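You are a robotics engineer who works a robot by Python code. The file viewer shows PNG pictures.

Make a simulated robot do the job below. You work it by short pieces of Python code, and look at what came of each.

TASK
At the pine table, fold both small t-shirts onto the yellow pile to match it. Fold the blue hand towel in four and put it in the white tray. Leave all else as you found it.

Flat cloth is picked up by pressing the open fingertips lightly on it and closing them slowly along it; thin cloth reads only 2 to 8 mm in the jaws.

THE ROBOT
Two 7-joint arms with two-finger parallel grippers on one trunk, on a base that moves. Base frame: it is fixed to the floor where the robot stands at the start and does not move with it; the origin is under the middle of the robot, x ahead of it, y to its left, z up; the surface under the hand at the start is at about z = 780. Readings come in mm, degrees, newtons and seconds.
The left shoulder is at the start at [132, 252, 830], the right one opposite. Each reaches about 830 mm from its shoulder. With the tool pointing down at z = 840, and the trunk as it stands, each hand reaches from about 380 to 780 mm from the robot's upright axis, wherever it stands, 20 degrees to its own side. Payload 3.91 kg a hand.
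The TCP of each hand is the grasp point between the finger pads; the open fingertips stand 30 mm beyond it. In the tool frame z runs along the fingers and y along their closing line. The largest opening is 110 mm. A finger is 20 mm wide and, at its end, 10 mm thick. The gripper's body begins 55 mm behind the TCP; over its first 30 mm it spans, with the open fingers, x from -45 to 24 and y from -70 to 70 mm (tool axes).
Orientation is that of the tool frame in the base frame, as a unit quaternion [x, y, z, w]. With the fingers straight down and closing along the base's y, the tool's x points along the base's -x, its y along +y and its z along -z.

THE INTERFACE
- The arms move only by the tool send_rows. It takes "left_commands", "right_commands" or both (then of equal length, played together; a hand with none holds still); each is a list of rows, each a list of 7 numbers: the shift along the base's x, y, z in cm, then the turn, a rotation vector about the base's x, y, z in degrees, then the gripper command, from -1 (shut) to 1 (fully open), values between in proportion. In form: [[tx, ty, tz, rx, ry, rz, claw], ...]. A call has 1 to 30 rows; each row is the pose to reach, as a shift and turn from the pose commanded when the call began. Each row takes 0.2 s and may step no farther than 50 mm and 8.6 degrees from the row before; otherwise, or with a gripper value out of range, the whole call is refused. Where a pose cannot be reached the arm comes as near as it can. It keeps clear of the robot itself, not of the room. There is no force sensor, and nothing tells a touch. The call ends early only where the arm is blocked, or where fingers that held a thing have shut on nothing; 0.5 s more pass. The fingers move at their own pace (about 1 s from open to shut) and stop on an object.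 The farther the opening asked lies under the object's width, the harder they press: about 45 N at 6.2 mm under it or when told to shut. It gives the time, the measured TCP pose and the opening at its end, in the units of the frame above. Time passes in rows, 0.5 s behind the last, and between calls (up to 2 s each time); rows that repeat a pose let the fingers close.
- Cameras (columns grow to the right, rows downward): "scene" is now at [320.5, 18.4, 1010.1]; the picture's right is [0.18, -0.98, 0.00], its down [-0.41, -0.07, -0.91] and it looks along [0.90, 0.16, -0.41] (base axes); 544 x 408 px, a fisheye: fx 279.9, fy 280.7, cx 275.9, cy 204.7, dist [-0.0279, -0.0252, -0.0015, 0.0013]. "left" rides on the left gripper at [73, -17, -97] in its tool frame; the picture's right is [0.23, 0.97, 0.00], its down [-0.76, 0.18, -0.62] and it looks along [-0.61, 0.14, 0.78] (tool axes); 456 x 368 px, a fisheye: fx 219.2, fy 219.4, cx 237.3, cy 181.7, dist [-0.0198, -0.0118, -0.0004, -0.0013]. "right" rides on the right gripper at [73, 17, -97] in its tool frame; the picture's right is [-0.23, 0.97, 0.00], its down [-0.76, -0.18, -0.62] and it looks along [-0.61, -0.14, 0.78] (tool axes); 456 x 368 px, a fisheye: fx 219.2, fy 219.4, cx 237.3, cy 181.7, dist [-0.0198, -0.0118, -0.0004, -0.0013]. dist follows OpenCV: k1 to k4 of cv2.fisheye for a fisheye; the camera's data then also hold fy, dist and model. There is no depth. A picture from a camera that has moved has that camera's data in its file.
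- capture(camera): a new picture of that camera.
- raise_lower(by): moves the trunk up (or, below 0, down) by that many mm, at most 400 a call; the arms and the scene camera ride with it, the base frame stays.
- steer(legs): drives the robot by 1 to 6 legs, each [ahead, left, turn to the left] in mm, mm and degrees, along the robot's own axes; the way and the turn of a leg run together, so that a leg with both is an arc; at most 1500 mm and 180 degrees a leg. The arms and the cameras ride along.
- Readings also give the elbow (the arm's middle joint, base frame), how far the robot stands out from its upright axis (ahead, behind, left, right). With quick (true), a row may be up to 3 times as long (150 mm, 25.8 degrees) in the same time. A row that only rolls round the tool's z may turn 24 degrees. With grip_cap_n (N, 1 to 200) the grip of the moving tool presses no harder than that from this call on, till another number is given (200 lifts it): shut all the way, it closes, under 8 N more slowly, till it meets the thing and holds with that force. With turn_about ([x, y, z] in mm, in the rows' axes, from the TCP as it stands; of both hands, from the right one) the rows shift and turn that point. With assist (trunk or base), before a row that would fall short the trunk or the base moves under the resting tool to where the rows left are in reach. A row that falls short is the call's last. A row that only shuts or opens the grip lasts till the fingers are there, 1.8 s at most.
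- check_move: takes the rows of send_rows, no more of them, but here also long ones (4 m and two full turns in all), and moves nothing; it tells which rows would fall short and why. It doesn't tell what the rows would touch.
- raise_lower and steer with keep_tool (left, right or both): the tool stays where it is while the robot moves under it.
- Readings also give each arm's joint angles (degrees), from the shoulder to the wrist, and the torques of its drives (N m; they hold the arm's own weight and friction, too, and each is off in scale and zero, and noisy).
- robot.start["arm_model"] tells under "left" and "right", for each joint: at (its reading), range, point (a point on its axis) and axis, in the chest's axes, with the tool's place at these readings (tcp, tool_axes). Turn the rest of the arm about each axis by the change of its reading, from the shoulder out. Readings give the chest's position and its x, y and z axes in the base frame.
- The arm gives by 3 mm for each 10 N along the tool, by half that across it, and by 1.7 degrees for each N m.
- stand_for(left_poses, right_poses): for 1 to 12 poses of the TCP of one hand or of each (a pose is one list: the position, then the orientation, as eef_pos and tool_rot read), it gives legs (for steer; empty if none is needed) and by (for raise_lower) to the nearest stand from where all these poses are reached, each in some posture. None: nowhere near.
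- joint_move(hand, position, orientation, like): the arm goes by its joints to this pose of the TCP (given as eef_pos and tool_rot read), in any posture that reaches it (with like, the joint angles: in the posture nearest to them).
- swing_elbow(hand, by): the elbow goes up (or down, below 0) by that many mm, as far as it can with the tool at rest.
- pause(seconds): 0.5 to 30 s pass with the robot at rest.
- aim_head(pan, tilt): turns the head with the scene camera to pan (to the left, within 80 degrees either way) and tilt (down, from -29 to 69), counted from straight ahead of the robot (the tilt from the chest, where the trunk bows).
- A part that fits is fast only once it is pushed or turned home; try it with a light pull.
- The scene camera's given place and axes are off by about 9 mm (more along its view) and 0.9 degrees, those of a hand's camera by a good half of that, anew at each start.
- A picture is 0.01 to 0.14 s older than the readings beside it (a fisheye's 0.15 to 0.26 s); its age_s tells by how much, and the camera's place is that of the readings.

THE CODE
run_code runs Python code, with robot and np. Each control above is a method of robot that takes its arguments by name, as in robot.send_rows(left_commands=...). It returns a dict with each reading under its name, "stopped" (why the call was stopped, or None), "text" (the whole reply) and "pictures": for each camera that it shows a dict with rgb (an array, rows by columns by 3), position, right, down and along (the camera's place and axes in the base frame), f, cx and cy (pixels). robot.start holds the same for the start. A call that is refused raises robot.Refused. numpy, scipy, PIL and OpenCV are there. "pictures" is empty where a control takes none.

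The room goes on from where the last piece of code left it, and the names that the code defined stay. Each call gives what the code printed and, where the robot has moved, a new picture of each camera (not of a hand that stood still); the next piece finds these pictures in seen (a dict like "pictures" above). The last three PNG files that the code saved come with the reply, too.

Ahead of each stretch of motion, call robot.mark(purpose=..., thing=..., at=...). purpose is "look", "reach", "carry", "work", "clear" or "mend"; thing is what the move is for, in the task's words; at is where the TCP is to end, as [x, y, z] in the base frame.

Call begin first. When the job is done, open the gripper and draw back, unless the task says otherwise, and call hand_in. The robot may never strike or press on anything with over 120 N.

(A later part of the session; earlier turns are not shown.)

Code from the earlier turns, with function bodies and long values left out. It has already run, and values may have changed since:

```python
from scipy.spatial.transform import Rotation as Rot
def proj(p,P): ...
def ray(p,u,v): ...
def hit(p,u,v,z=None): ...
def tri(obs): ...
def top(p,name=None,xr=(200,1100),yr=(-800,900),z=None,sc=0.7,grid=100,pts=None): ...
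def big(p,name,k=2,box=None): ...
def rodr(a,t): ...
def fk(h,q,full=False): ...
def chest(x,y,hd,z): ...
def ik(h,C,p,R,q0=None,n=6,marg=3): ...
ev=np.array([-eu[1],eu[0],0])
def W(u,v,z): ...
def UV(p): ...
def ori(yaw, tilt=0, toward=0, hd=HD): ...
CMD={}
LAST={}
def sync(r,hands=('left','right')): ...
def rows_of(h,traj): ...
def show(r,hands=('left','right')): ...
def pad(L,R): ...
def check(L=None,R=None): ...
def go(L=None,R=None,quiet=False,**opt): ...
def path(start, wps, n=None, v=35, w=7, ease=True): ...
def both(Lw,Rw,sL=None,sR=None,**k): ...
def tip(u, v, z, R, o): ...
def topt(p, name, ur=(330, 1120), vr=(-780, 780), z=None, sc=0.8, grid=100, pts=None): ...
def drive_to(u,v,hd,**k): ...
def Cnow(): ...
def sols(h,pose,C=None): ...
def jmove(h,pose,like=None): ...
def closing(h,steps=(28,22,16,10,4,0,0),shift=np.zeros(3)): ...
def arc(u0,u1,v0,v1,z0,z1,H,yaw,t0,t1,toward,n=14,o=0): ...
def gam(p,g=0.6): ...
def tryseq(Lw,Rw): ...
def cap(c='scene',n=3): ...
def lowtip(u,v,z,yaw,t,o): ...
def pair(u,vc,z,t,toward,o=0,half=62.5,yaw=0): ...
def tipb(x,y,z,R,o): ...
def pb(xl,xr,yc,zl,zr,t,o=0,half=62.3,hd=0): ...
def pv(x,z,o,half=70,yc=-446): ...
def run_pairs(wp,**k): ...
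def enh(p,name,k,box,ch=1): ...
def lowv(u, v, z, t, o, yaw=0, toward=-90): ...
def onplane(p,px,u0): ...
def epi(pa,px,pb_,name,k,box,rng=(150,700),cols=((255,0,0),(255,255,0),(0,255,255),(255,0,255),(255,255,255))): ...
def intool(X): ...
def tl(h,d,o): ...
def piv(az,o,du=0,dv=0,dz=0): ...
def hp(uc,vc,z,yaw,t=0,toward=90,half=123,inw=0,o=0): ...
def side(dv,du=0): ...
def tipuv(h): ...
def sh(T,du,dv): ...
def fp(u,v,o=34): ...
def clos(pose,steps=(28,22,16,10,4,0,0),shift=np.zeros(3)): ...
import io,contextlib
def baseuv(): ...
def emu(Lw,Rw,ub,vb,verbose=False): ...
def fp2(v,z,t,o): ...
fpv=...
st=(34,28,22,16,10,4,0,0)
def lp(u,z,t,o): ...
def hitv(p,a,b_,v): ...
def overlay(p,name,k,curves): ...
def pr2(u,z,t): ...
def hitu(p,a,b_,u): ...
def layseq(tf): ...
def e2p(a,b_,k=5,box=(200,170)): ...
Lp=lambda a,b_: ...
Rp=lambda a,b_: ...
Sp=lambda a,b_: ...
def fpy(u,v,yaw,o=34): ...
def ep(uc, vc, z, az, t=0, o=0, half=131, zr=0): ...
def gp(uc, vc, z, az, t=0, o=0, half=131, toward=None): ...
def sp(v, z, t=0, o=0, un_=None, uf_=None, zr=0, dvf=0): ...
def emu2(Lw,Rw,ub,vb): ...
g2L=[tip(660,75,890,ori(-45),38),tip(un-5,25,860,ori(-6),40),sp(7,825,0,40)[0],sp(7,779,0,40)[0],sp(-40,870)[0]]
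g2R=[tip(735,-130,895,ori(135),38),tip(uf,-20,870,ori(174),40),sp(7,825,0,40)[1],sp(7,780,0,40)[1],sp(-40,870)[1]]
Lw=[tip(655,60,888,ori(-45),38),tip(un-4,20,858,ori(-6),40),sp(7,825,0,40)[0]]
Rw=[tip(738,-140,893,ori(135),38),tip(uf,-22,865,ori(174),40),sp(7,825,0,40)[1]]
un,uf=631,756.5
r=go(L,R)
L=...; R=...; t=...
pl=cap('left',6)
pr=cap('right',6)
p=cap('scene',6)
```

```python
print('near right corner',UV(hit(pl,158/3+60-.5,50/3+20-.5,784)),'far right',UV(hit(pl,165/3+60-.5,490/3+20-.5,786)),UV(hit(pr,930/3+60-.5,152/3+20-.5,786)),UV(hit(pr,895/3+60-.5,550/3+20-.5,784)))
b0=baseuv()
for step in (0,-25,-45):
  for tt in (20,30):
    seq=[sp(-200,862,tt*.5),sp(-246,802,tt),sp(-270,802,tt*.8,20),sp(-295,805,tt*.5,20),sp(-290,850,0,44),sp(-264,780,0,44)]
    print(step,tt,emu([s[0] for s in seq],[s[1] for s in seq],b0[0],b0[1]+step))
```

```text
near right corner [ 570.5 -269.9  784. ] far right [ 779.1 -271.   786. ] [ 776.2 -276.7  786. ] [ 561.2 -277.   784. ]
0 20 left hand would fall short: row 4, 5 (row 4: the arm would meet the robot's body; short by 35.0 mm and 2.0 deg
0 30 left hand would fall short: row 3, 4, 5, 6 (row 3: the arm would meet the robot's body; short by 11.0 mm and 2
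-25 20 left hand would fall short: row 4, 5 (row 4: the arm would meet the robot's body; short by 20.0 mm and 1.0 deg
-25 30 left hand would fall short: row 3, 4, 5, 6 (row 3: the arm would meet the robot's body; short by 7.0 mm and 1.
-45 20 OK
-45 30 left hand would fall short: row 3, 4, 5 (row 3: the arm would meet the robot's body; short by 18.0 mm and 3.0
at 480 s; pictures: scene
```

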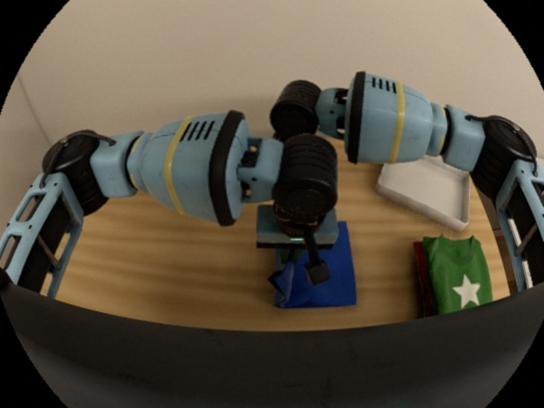

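```python
r=robot.steer(legs=[[0,-100,0]],keep_tool='both'); sync(r); print(r['stopped'],baseuv(),tipuv('left'),tipuv('right'),r['left_opening'],r['right_opening'])
CMD['left']=(CMD['left'][0],CMD['left'][1],0); CMD['right']=(CMD['right'][0],CMD['right'][1],0)
un=630
seq=[sp(-165,884,10),sp(-205,855,20),sp(-230,822,28),sp(-238,803,32)]
L,R=run_pairs(seq,v=20,w=6)
t=check(L,R)
if 'every row' in t:
    go(L,R)
    pl=cap('left',6); pr=cap('right',6); p=cap('scene',6)
    enh(pl,'el.png',3,(60,20,400,260)); enh(pr,'er.png',3,(60,20,400,260)); topt(p,'top.png',(530,820),(-330,-70),788,3,20)
```

```text
None [ 263.7 -210.8] [ 632.2 -126.5  894.7] [ 756.7 -126.6  895.1] 8.0 10.4
check: every row is in reach
t 486.0
left uvz [ 630.9 -253.1  828.7] err [0.9 0.8 0.3] 0.3 open 7.6 q [96, -14, -110, 75, 81, -103, 93] tq [13.88, -3.12, 6.6, 1.85, 0.59, -0.39]
right uvz [ 756.1 -253.6  828.5] err [-0.5  0.2  0.1] 0.1 open 10.4 q [86, 30, -89, 90, 87, -51, -127] tq [18.78, 1.33, 9.94, 1.39, -0.04, 0.73]
at 486 s; pictures: scene, right, left, el.png, er.png, top.png
```

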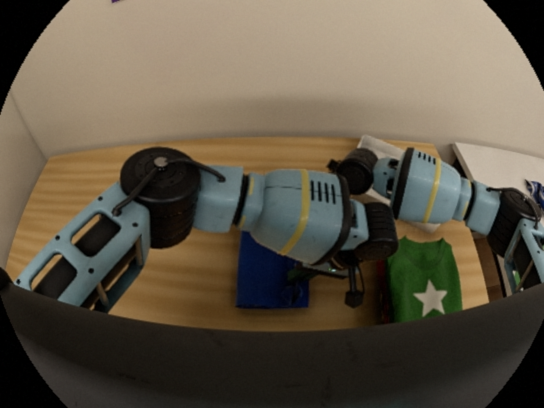

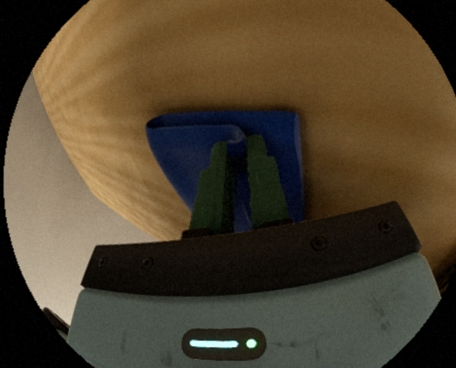

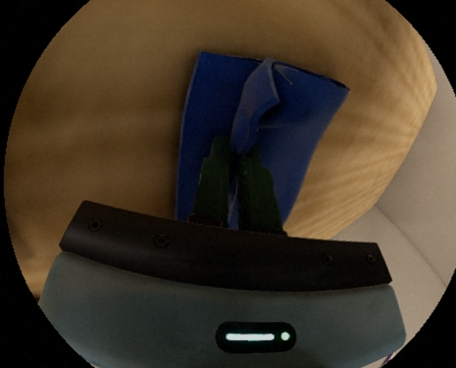

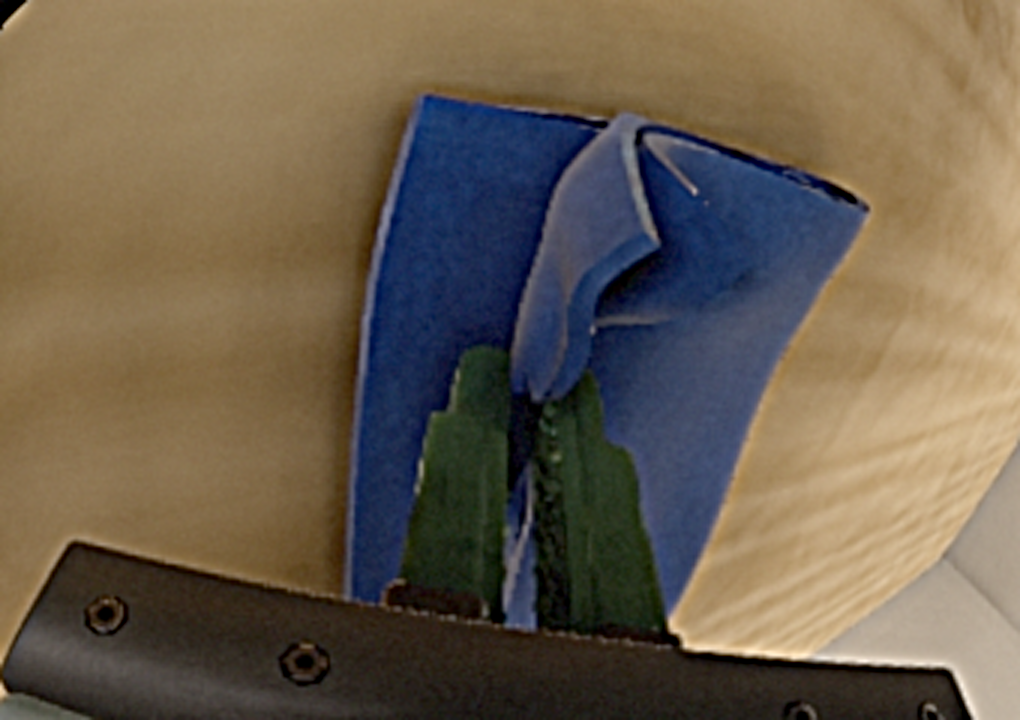

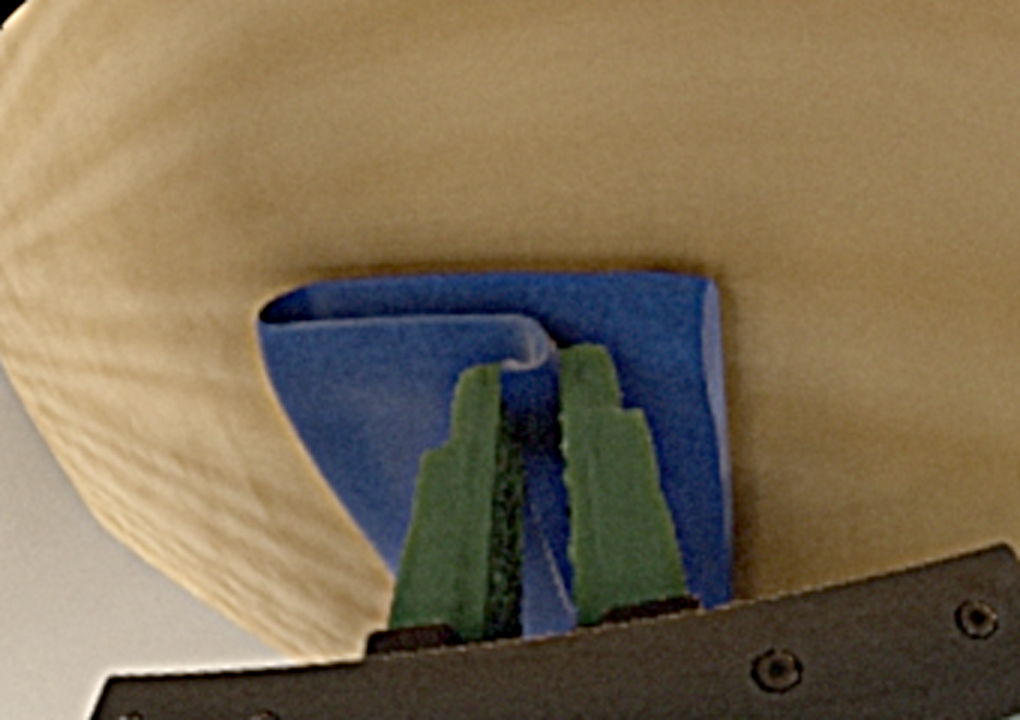

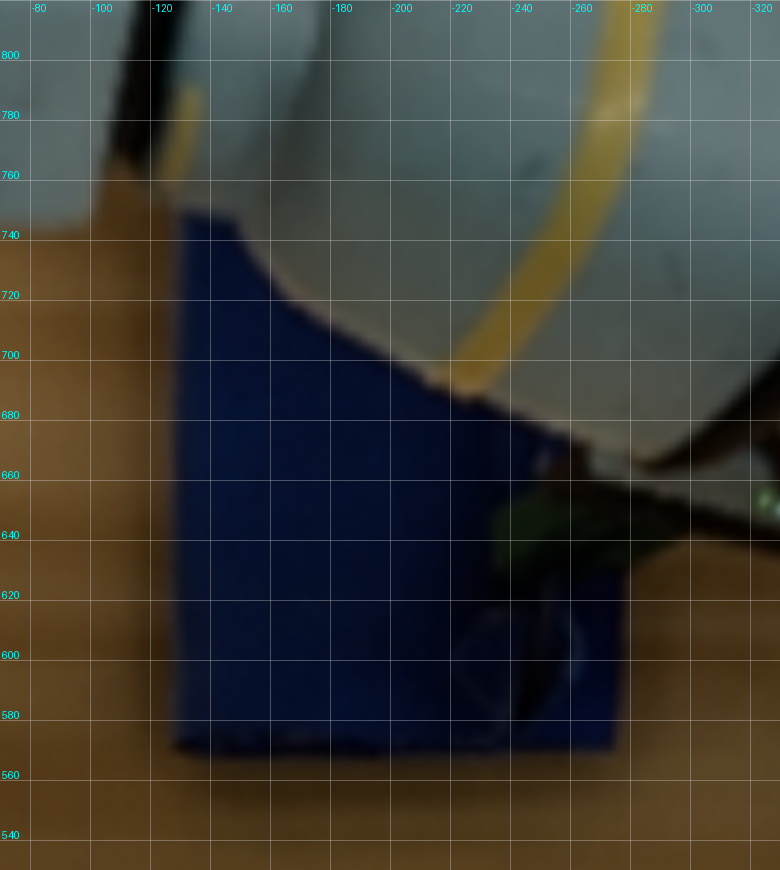

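```python
s0=sp(-238,804,32,26)
seq=[sp(-262,801,24,26,un_=626),sp(-292,801,14,26,un_=620),sp(-296,830,5,36,un_=610),sp(-268,850,0,46,un_=594,uf_=754)]
L2,R2=run_pairs(seq,sL=s0[0],sR=s0[1],v=18,w=6)
L=[s0[0]]*3+L2; R=[s0[1]]*3+R2
t=check(L,R)
if 'every row' in t:
    robot.mark(purpose='clear',thing='blue hand towel (lay the edge flat)',at=L[-1][0].round().tolist())
    go(L,R)
    pl=cap('left',8); pr=cap('right',8); p=cap('scene',6)
    enh(pl,'el.png',4,(130,60,370,240)); enh(pr,'er.png',4,(90,60,330,240)); topt(p,'top.png',(530,820),(-330,-70),788,3,20)
```

```text
check: every row is in reach
t 489.0
left uvz [ 594.2 -267.2  880.2] err [0.1 0.8 0.2] 0.3 open 46.4 q [98, 4, -99, 106, 75, -85, 103] tq [14.55, -1.88, 7.84, 1.34, 0.12, -0.07]
right uvz [ 754.  -267.4  879.8] err [-0.   0.6 -0.2] 0.4 open 46.4 q [102, 19, -97, 90, 81, -80, -108] tq [18.71, 0.88, 9.36, 0.68, -0.02, 0.14]
at 489 s; pictures: scene, right, left, el.png, er.png, top.png
```

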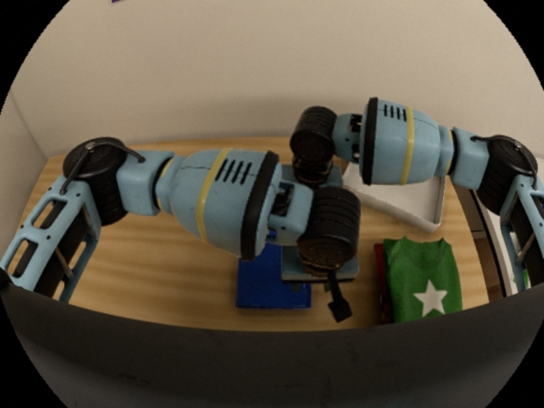

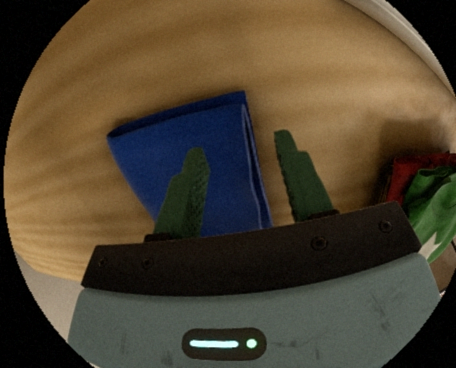

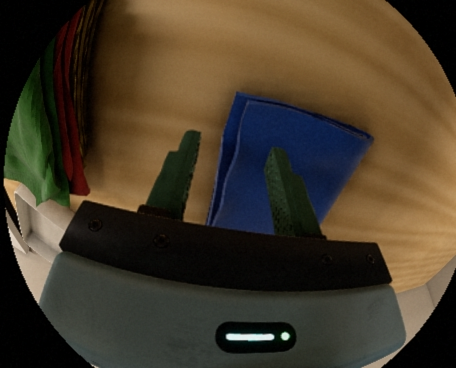

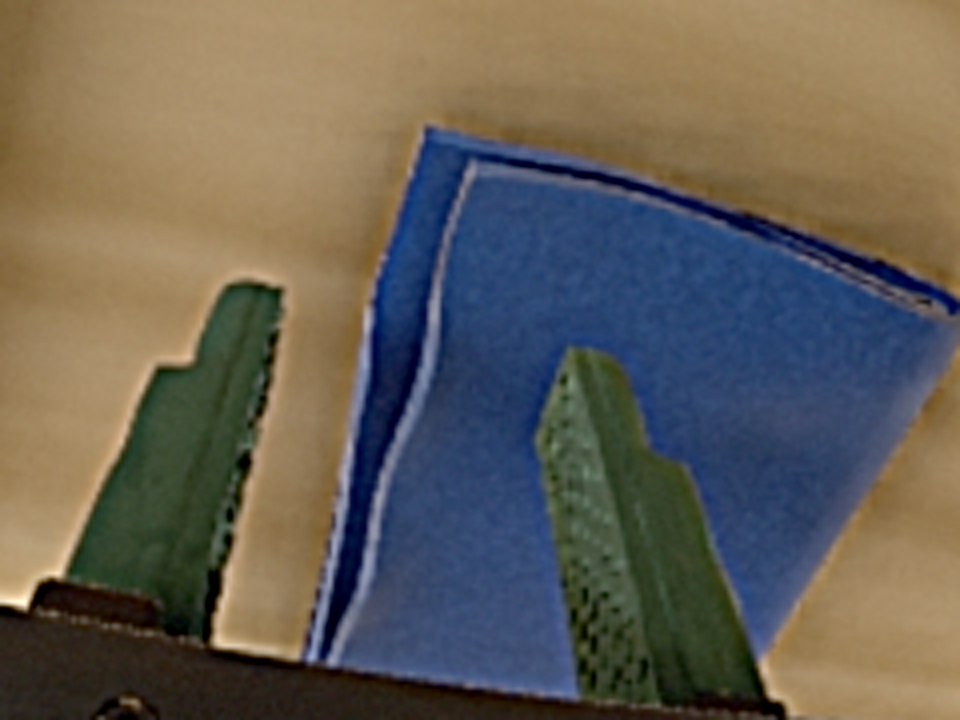

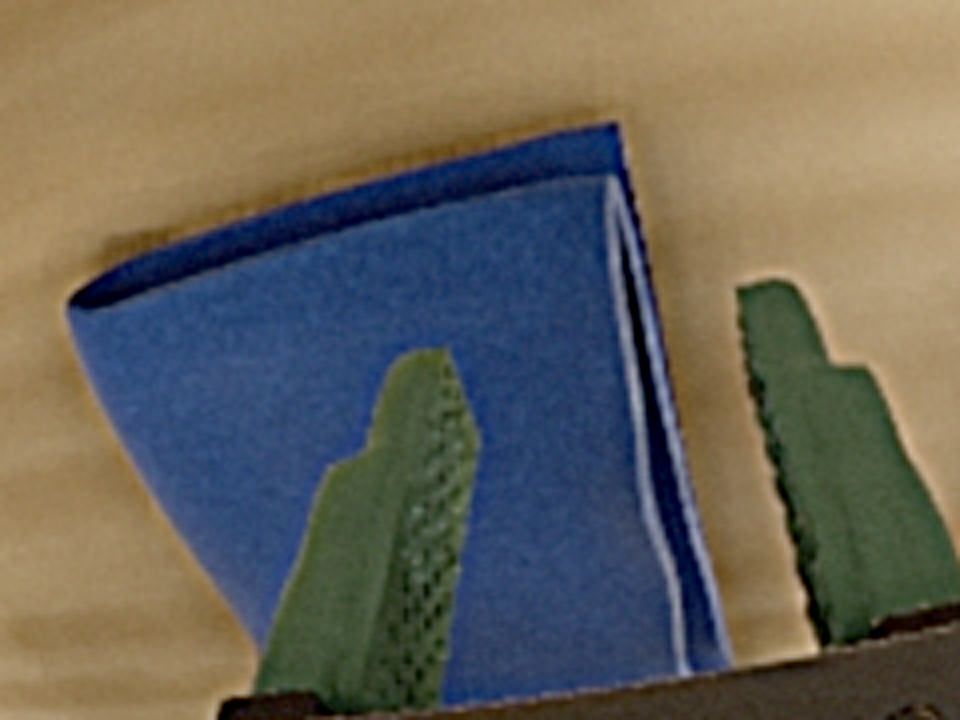

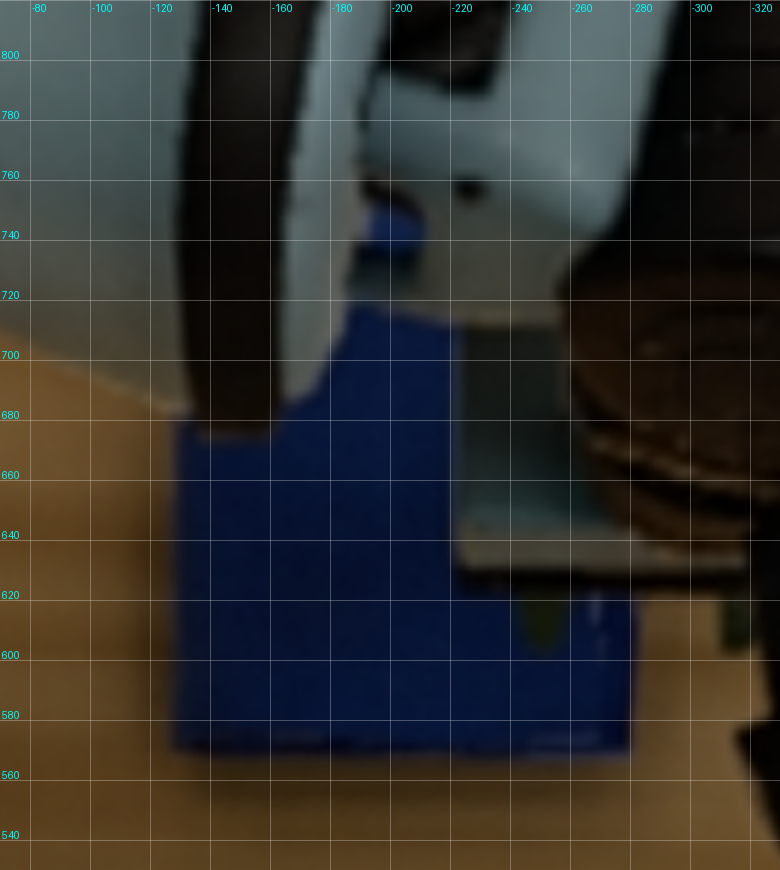

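```python
topt(pl,'tl.png',(550,800),(-320,-110),786,4,20,pts=fpv(593,-257,50)); topt(pr,'tr.png',(550,800),(-320,-110),786,4,20,pts=fpv(751,-257,50))
```

```text
at 489 s; pictures: tl.png, tr.png
```

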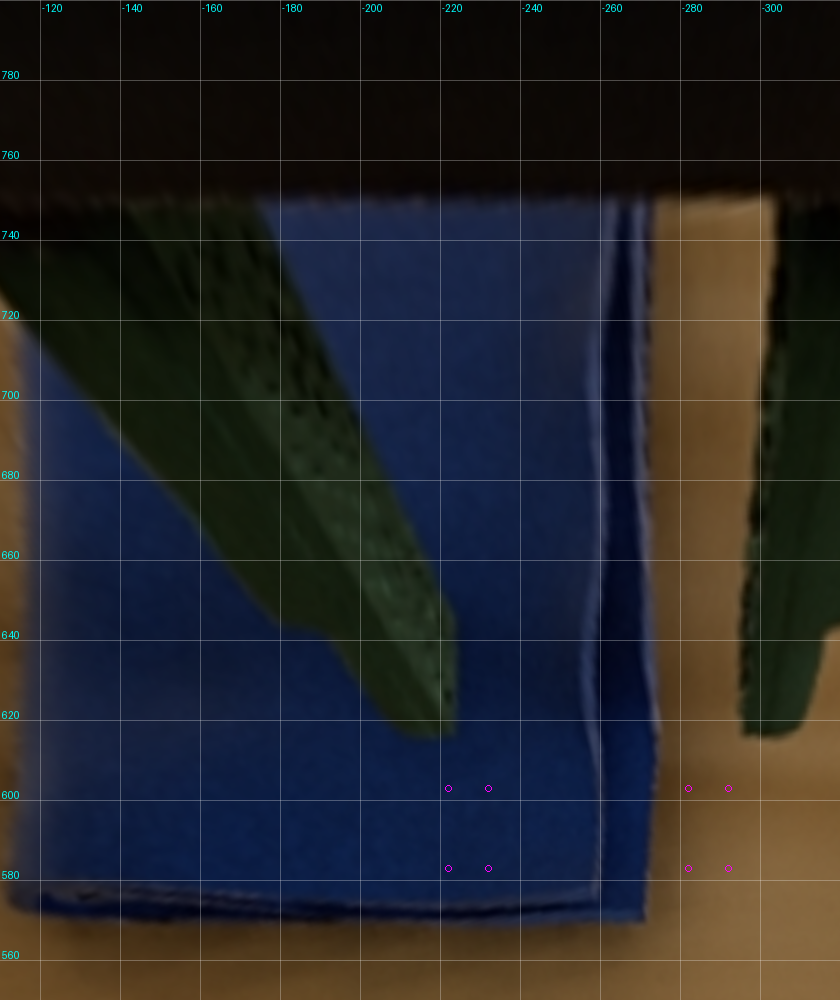

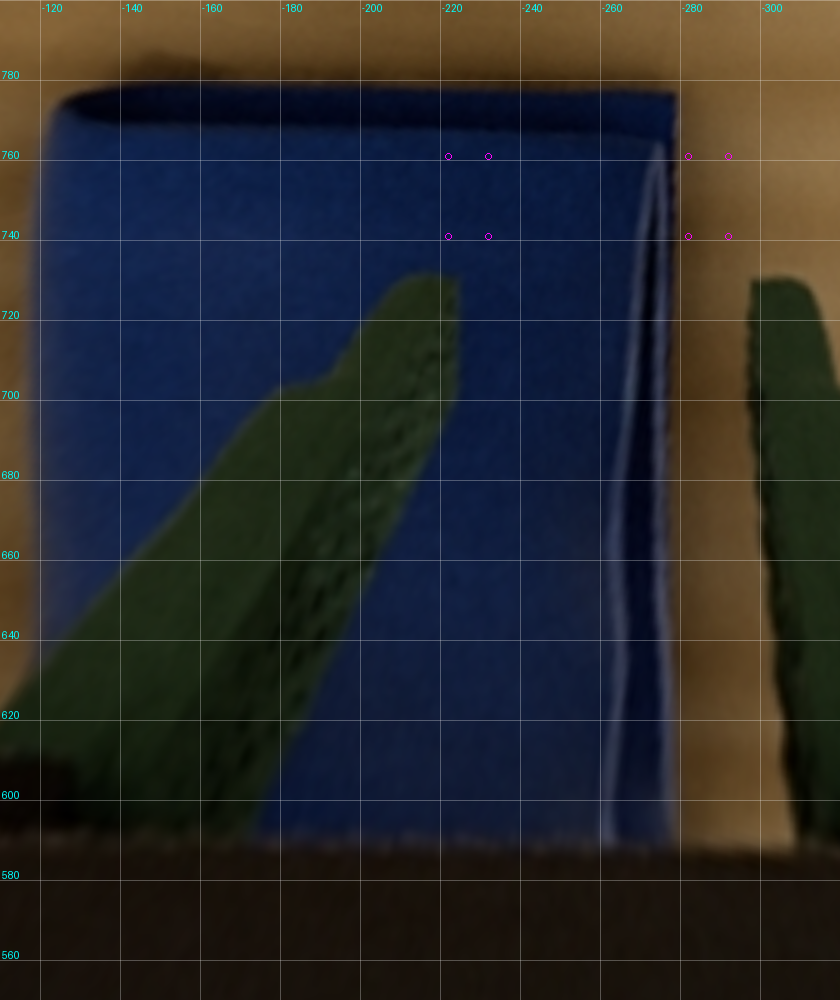

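```python
robot.mark(purpose='reach',thing='blue hand towel (folded, open edge)',at=tip(594,-250,783,ori(0,8,90),54)[0].round().tolist())
Lw=[tip(594,-251,815,ori(0,7,90),54),tip(594,-250,783,ori(0,8,90),54)]
Rw=[tip(751,-257,815,ori(180,7,90),54),tip(751,-256,783.5,ori(180,8,90),54)]
L,R=both(Lw,Rw,v=20)
st2=(48,42,36,30,24,18,10,0,0)
L+=clos(L[-1],st2,shift=10*ev); R+=clos(R[-1],st2,shift=10*ev)
t=check(L,R)
if 'every row' in t:
    r=go(L,R)
    pl=cap('left',6); pr=cap('right',6)
    enh(pl,'el.png',4,(130,60,370,240)); enh(pr,'er.png',4,(110,60,350,240))
```

```text
check: every row is in reach
t 492.6
left uvz [ 594.  -245.6  820.3] err [ 0.1 -1.4  7.6] 0.4 open 11.6 q [94, 2, -105, 100, 71, -86, 102] tq [9.35, -0.26, 2.01, 0.89, 0.36, 0.09]
right uvz [ 750.5 -249.   820.9] err [-0.6  1.1  7.7] 0.4 open 12.4 q [94, 19, -98, 86, 78, -68, -112] tq [12.33, 0.94, 4.39, -0.32, -0.69, 0.33]
at 493 s; pictures: scene, right, left, el.png, er.png
```

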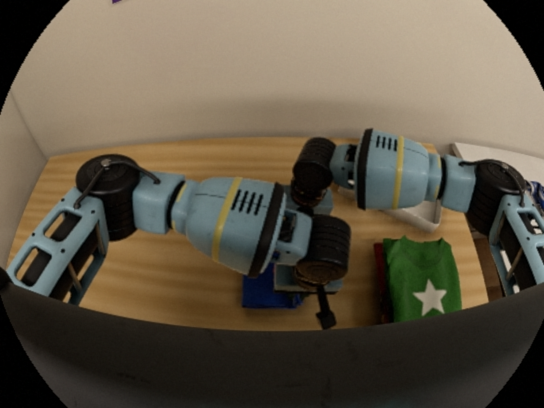

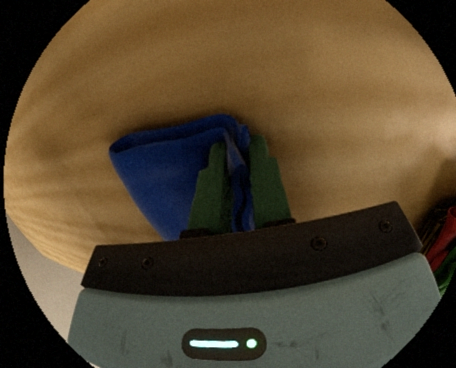

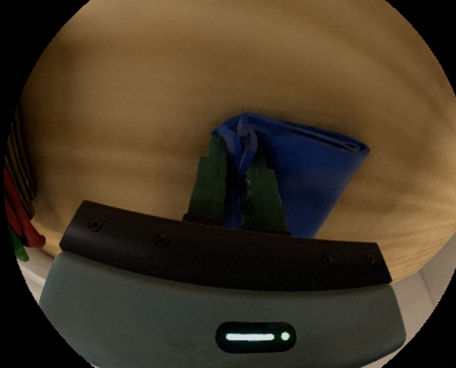

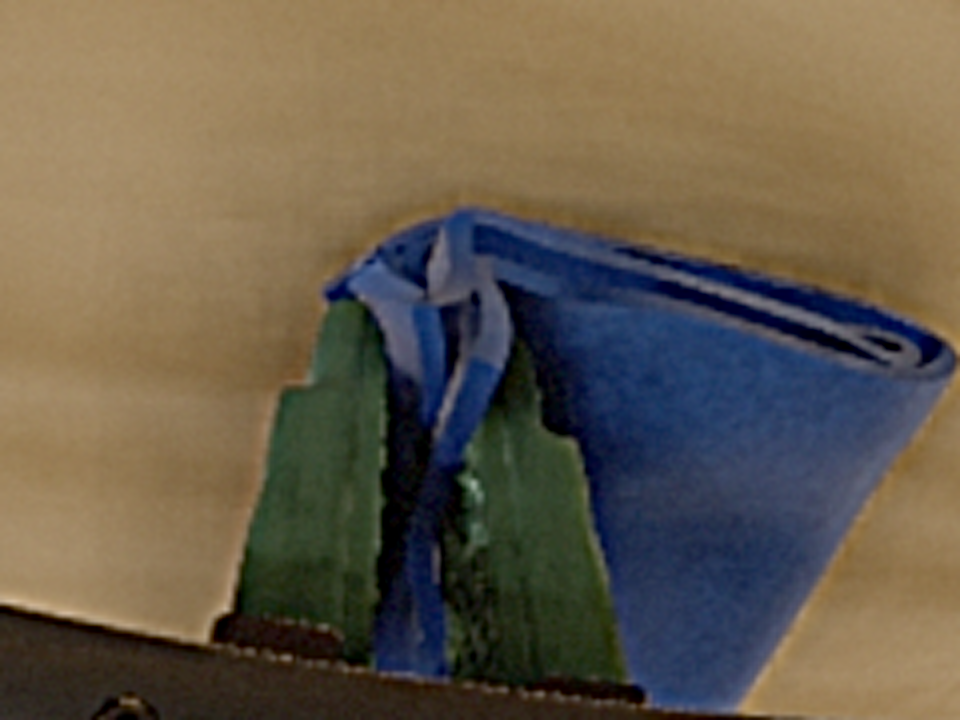

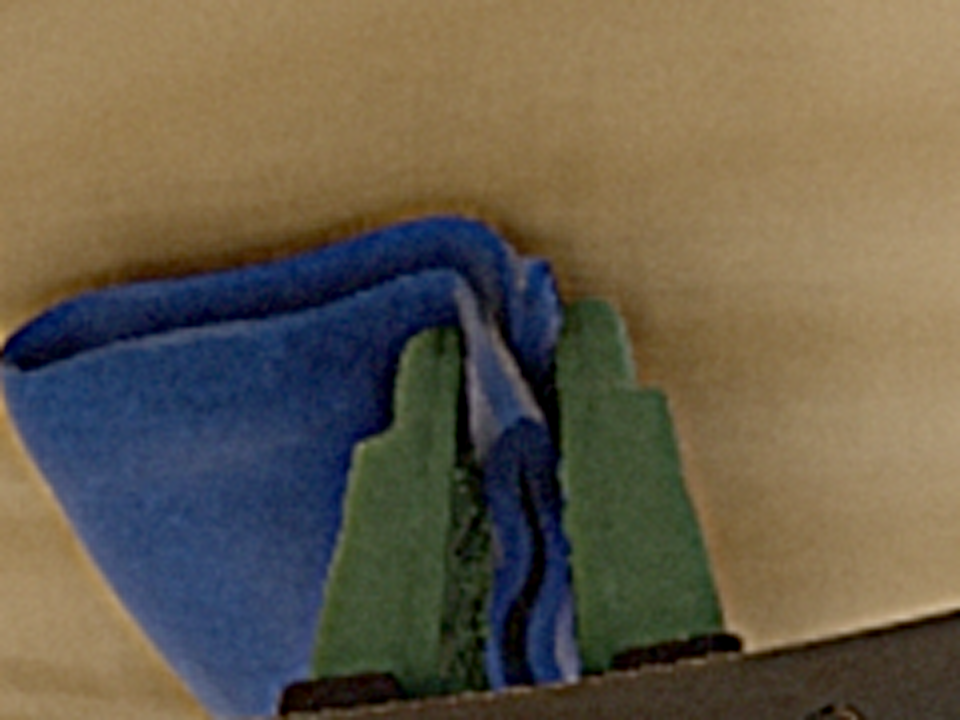

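```python
robot.mark(purpose='carry',thing='blue hand towel (to the white tray)',at=[880,-430,820])
L,R=both([tip(594,-232,825,ori(0,6,90),0),tip(594,-205,862,ori(0,3,90),0)],[tip(751,-238,825,ori(180,6,90),0),tip(751,-211,862,ori(180,3,90),0)],v=20)
go(L,R)
pl=cap('left',6); pr=cap('right',6); p=cap('scene',6)
enh(pl,'el.png',4,(130,60,370,240)); enh(pr,'er.png',4,(110,60,350,240)); enh(p,'e.png',6,(215,220,365,330))
```

```text
t 495.2
left uvz [ 594.4 -205.3  891.8] err [ 0.2  1.3 -0.2] 0.2 open 9.2 q [100, 13, -99, 115, 76, -88, 103] tq [14.94, -1.14, 8.11, 1.43, 0.14, -0.03]
right uvz [ 751.  -212.6  891.9] err [-0.   0.  -0.1] 0.2 open 11.2 q [102, 13, -96, 86, 82, -79, -106] tq [18.6, -0.35, 9.19, 0.48, -0.1, 0.15]
at 495 s; pictures: scene, right, left, el.png, er.png, e.png
```

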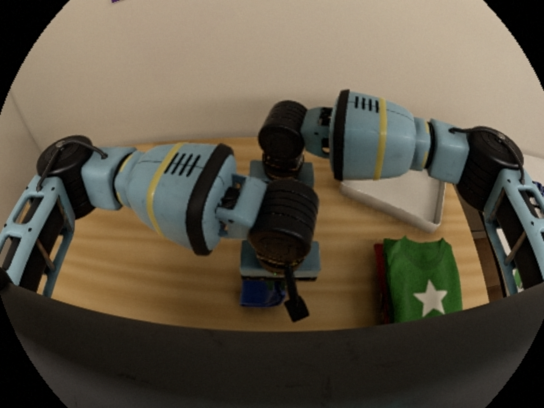

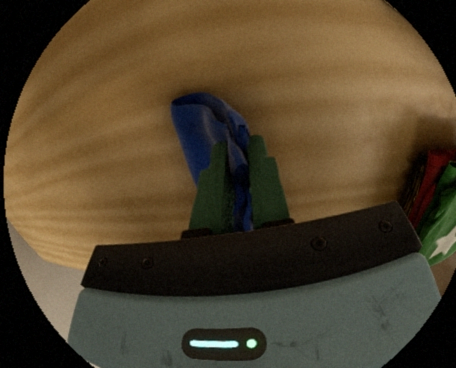

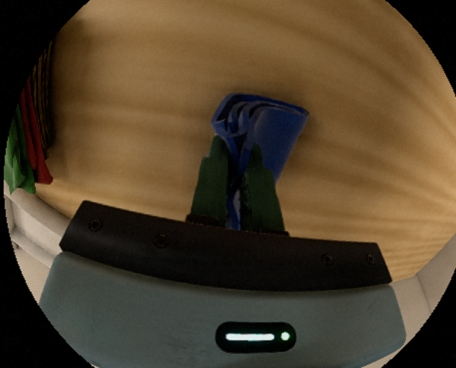

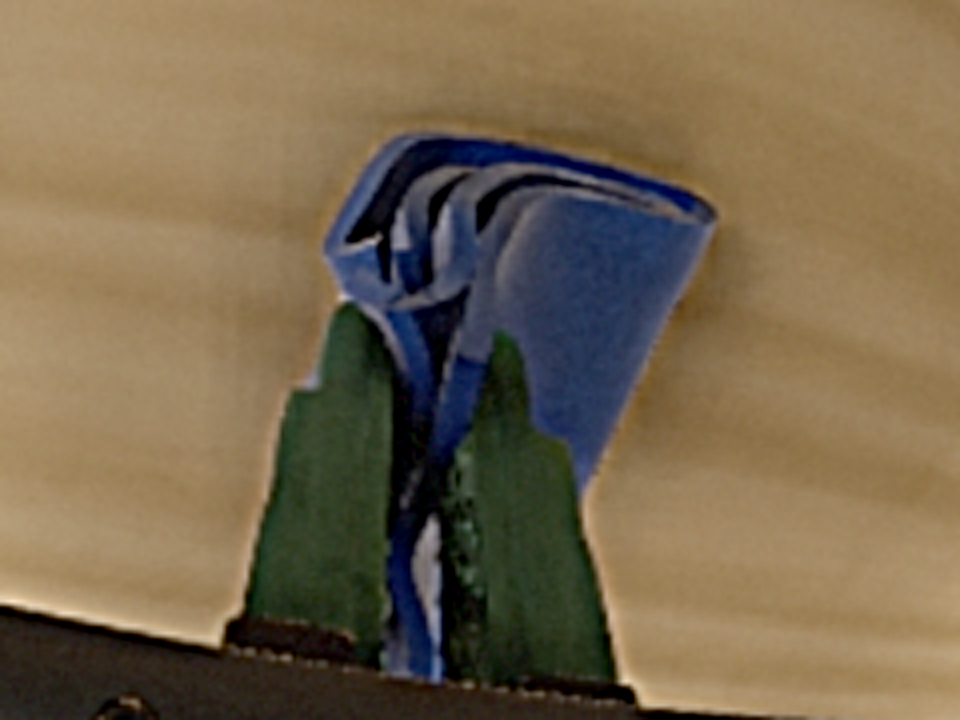

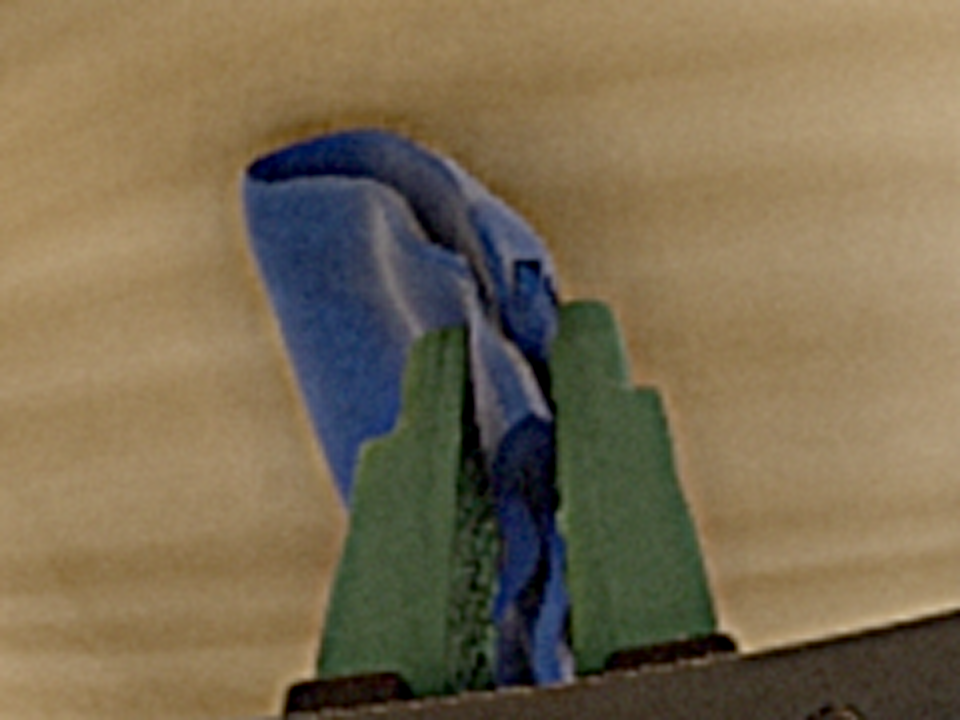

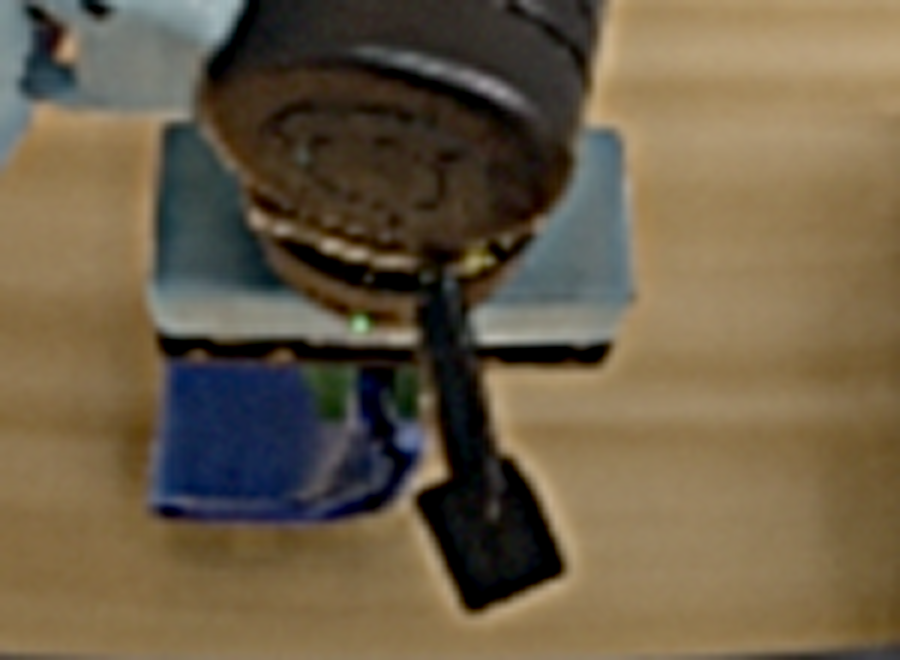

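```python
top(p,'top.png',xr=(720,1140),yr=(-720,-240),z=828,sc=2,grid=50)
def emuh(Lw,Rw,ub,vb,hd,pre=None):
    x,y,h=LAST['robot x, y, heading']; Tb=W(ub,vb,0); Rz=Rot.from_euler('z',h-hd,degrees=True)
    f=lambda T:[(Rz.apply(q[0]-Tb)+np.array([x,y,0]),Rz*q[1],q[2]) for q in T]
    Ls,Rs=f(Lw),f(Rw)
    if pre: Ls=[s[0] for s in pre]+Ls; Rs=[s[1] for s in pre]+Rs
    L,R=both(Ls,Rs,v=60,w=15)
    with contextlib.redirect_stdout(io.StringIO()): t=check(L,R)
    return 'OK' if 'every row' in t else ' | '.join(x[:120] for x in t.split('\n'))
tc=UV([936,-450])[:2]; taz=-27.5
def tp(f,z,t,o=0,lat=0,half=78.5):
    c=tc+f*np.array([np.cos(np.radians(taz)),np.sin(np.radians(taz))])+lat*np.array([-np.sin(np.radians(taz)),np.cos(np.radians(taz))])
    return gp(c[0],c[1],z,taz-90,t,o,half=half)
pre=[gp(675,-200,960,-25,0,half=78.5),gp(700,-215,985,-70,15,half=78.5)]
lay=[tp(20,985,38),tp(35,900,38),tp(0,850,33),tp(-38,808,25),tp(-45,812,15,50),tp(-45,900,25,50)]
for ub,vb,hd in ((264,-211,-22),(270,-260,-15),(275,-320,-10),(275,-380,-10),(275,-380,0),(275,-450,0),(275,-450,5.5),(250,-300,-22)):
    print(ub,vb,hd,emuh([s[0] for s in lay],[s[1] for s in lay],ub,vb,hd,pre))
```

```text
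264 -211 -22 OK
270 -260 -15 OK
275 -320 -10 OK
275 -380 -10 OK
275 -380 0 OK
275 -450 0 OK
275 -450 5.5 OK
250 -300 -22 OK
at 495 s; pictures: scene, top.png
```

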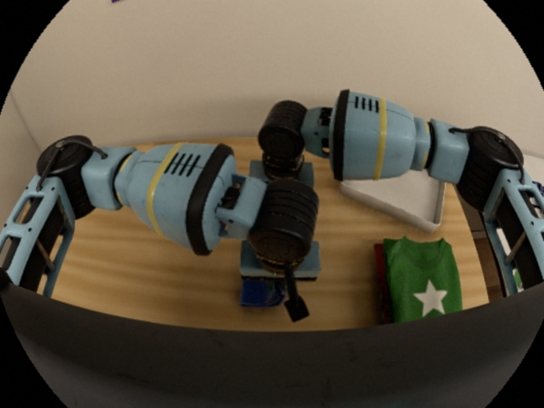

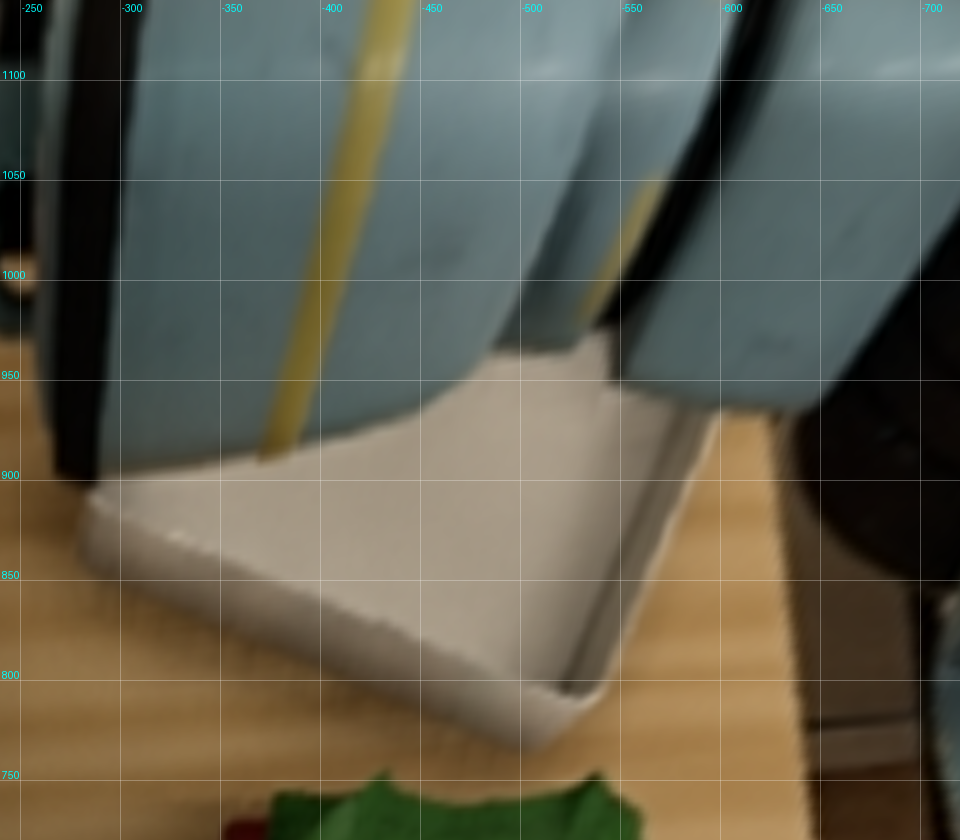

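```python
def to_cur(q,ub,vb,hd):
    x,y,h=LAST['robot x, y, heading']; Tb=W(ub,vb,0); Rz=Rot.from_euler('z',h-hd,degrees=True)
    return (Rz.apply(q[0]-Tb)+np.array([x,y,0]),Rz*q[1],q[2])
SB=(266,-385,-3)
fin=tuple(to_cur(q,*SB) for q in tp(-30,1005,28))
print([UV(q[0]) for q in fin])
seq=[gp(675,-198,935,-12,0,half=78.5),gp(715,-215,990,-55,10,half=78.5),fin]
L,R=run_pairs(seq,v=32,w=6.5)
t=check(L,R)
if 'every row' in t:
    go(L,R)
    if min(LAST['left_opening'],LAST['right_opening'])>5:
        drive_to(*SB)
    print(tipuv('left'),tipuv('right'),UV(LAST['left_elbow']),UV(LAST['right_elbow']))
    pl=cap('left',6); pr=cap('right',6); p=cap('scene',6)
    big(pl,'l.png',2.2); big(pr,'r.png',2.2); big(p,'sc.png',2)
```

```text
[array([ 885.7, -177.5, 1031.5]), array([ 835.3, -326.2, 1031.5])]
check: every row is in reach
t 500.2
left uvz [ 885.6 -176.9 1031.1] err [-0.1  0.6 -0.4] 0.3 open 8.4 q [114, 18, -93, 82, 73, -69, -41] tq [20.56, 0.61, 8.77, -0.36, -0.32, 0.21]
right uvz [ 835.7 -326.1 1031.1] err [ 0.3  0.1 -0.4] 0.3 open 10.4 q [114, 26, -91, 97, 64, -90, 0] tq [19.04, 1.53, 9.75, -0.22, -0.51, 0.0]
stopped None base uv [ 260.2 -380.9] heading -3.6 t 502.4
[ 896.2 -456.3 1004.6] [ 823.3 -595.7 1004.6] [ 686.5 -122.5 1203.9] [ 563.4 -805.7 1198.9]
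at 503 s; pictures: scene, right, left, l.png, r.png, sc.png
```

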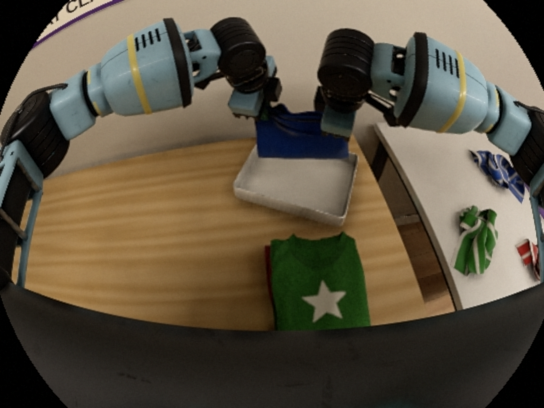

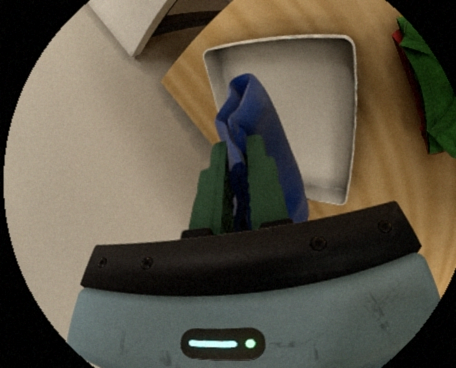

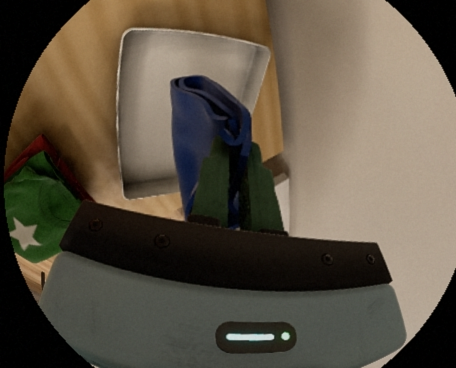

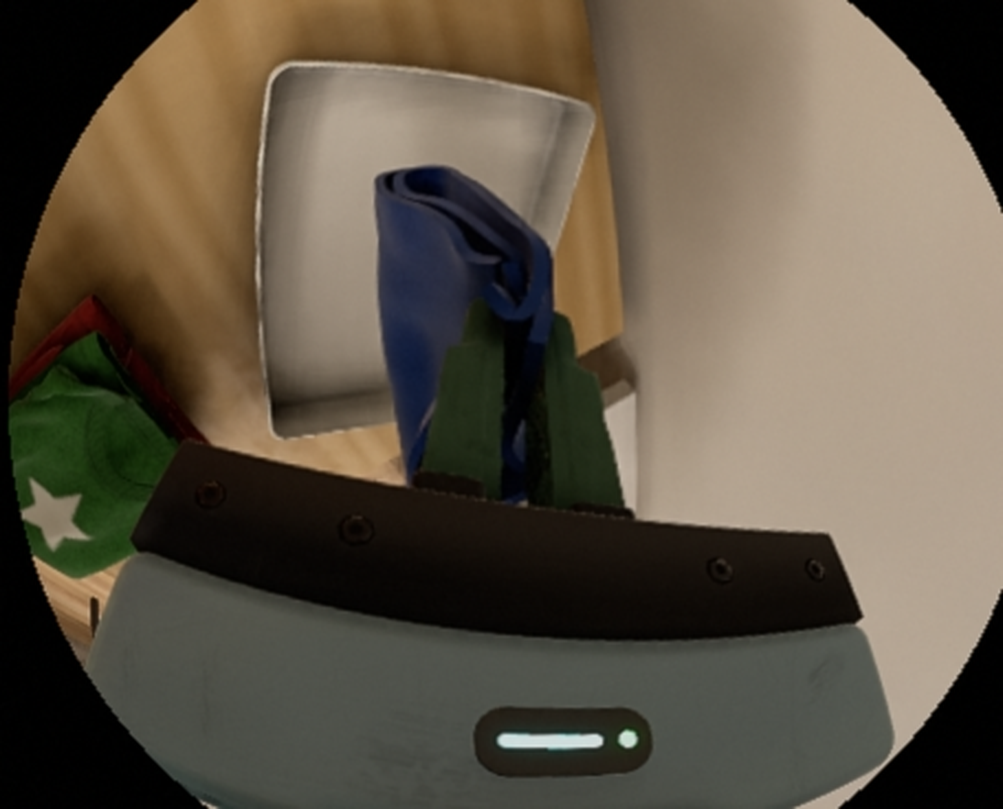

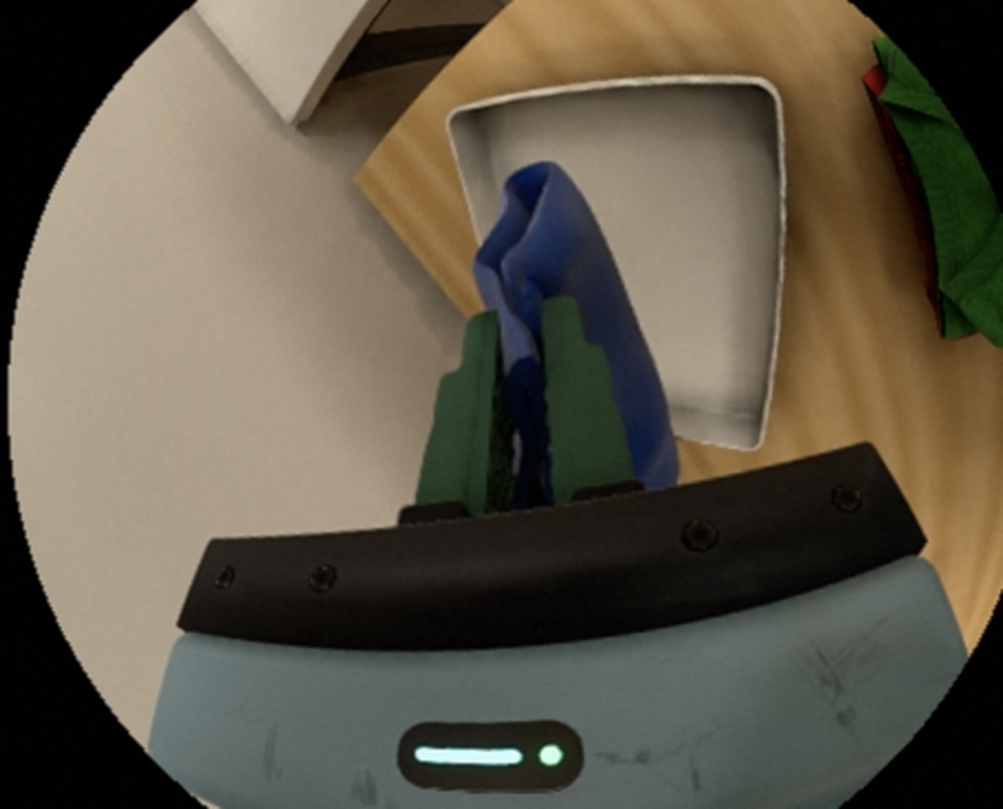

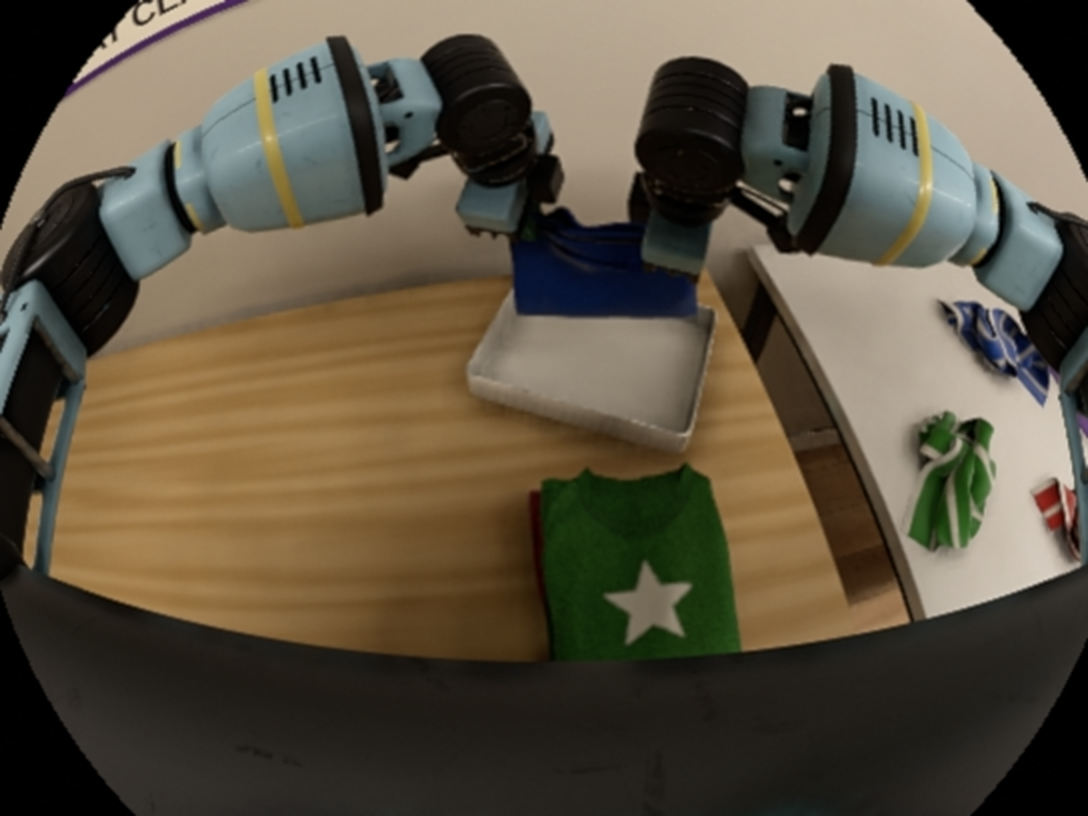

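```python
def TF(P):
    q=UV(P); d=q[:2]-tc; a=np.radians(taz); return np.array([d@[np.cos(a),np.sin(a)],d@[-np.sin(a),np.cos(a)],q[2]]).round(1)
k=2.2
for nm,pp,q in (('L nearL',pl,(272,62)),('L farL',pl,(598,104)),('L nearR',pl,(270,440)),('R nearR',pr,(782,75)),('R farR',pr,(445,110)),('R nearL',pr,(762,452))):
    print(nm,TF(hit(pp,q[0]/k,q[1]/k,828)))
for nm,o in dict(nearL=[(pl,278/k,67/k),(pr,758/k,447/k),(p,470/2,372/2)],nearR=[(pl,273/k,436/k),(pr,775/k,82/k),(p,688/2,434/2)],
   botL=[(pl,395/k,172/k),(p,517/2,314/2)],botR=[(pr,535/k,164/k),(p,697/2,316/2)]).items():
    X,e=tri(o); print(nm,TF(X),e)
for h in ('left','right'):
    p_,R_,_=CMD[h]; print(h,TF(p_+R_.apply([0,0,30])))
enh(p,'e.png',7,(225,90,370,235)); enh(pl,'el.png',6,(150,60,290,240)); enh(pr,'er.png',6,(180,60,320,240))
```

```text
L nearL [-105.8  147.1  828. ]
L farL [107.2 144.7 828. ]
L nearR [-112.2 -125.8  828. ]
R nearR [-111.7 -142.   828. ]
R farR [ 108.2 -144.2  828. ]
R nearL [-103.4  138.5  828. ]
nearL [-99.2 138.  821.2] [6.4, 1.7, 7.6]
nearR [-106.3 -135.8  819.7] [5.2, 1.7, 5.2]
botL [-36.7  90.6 873.6] [0.9, 0.9]
botR [   8.3 -111.6  900. ] [3.3, 3.3]
left [ -30.8   75.6 1004.6]
right [ -31.1  -81.7 1004.6]
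at 503 s; pictures: e.png, el.png, er.png
```

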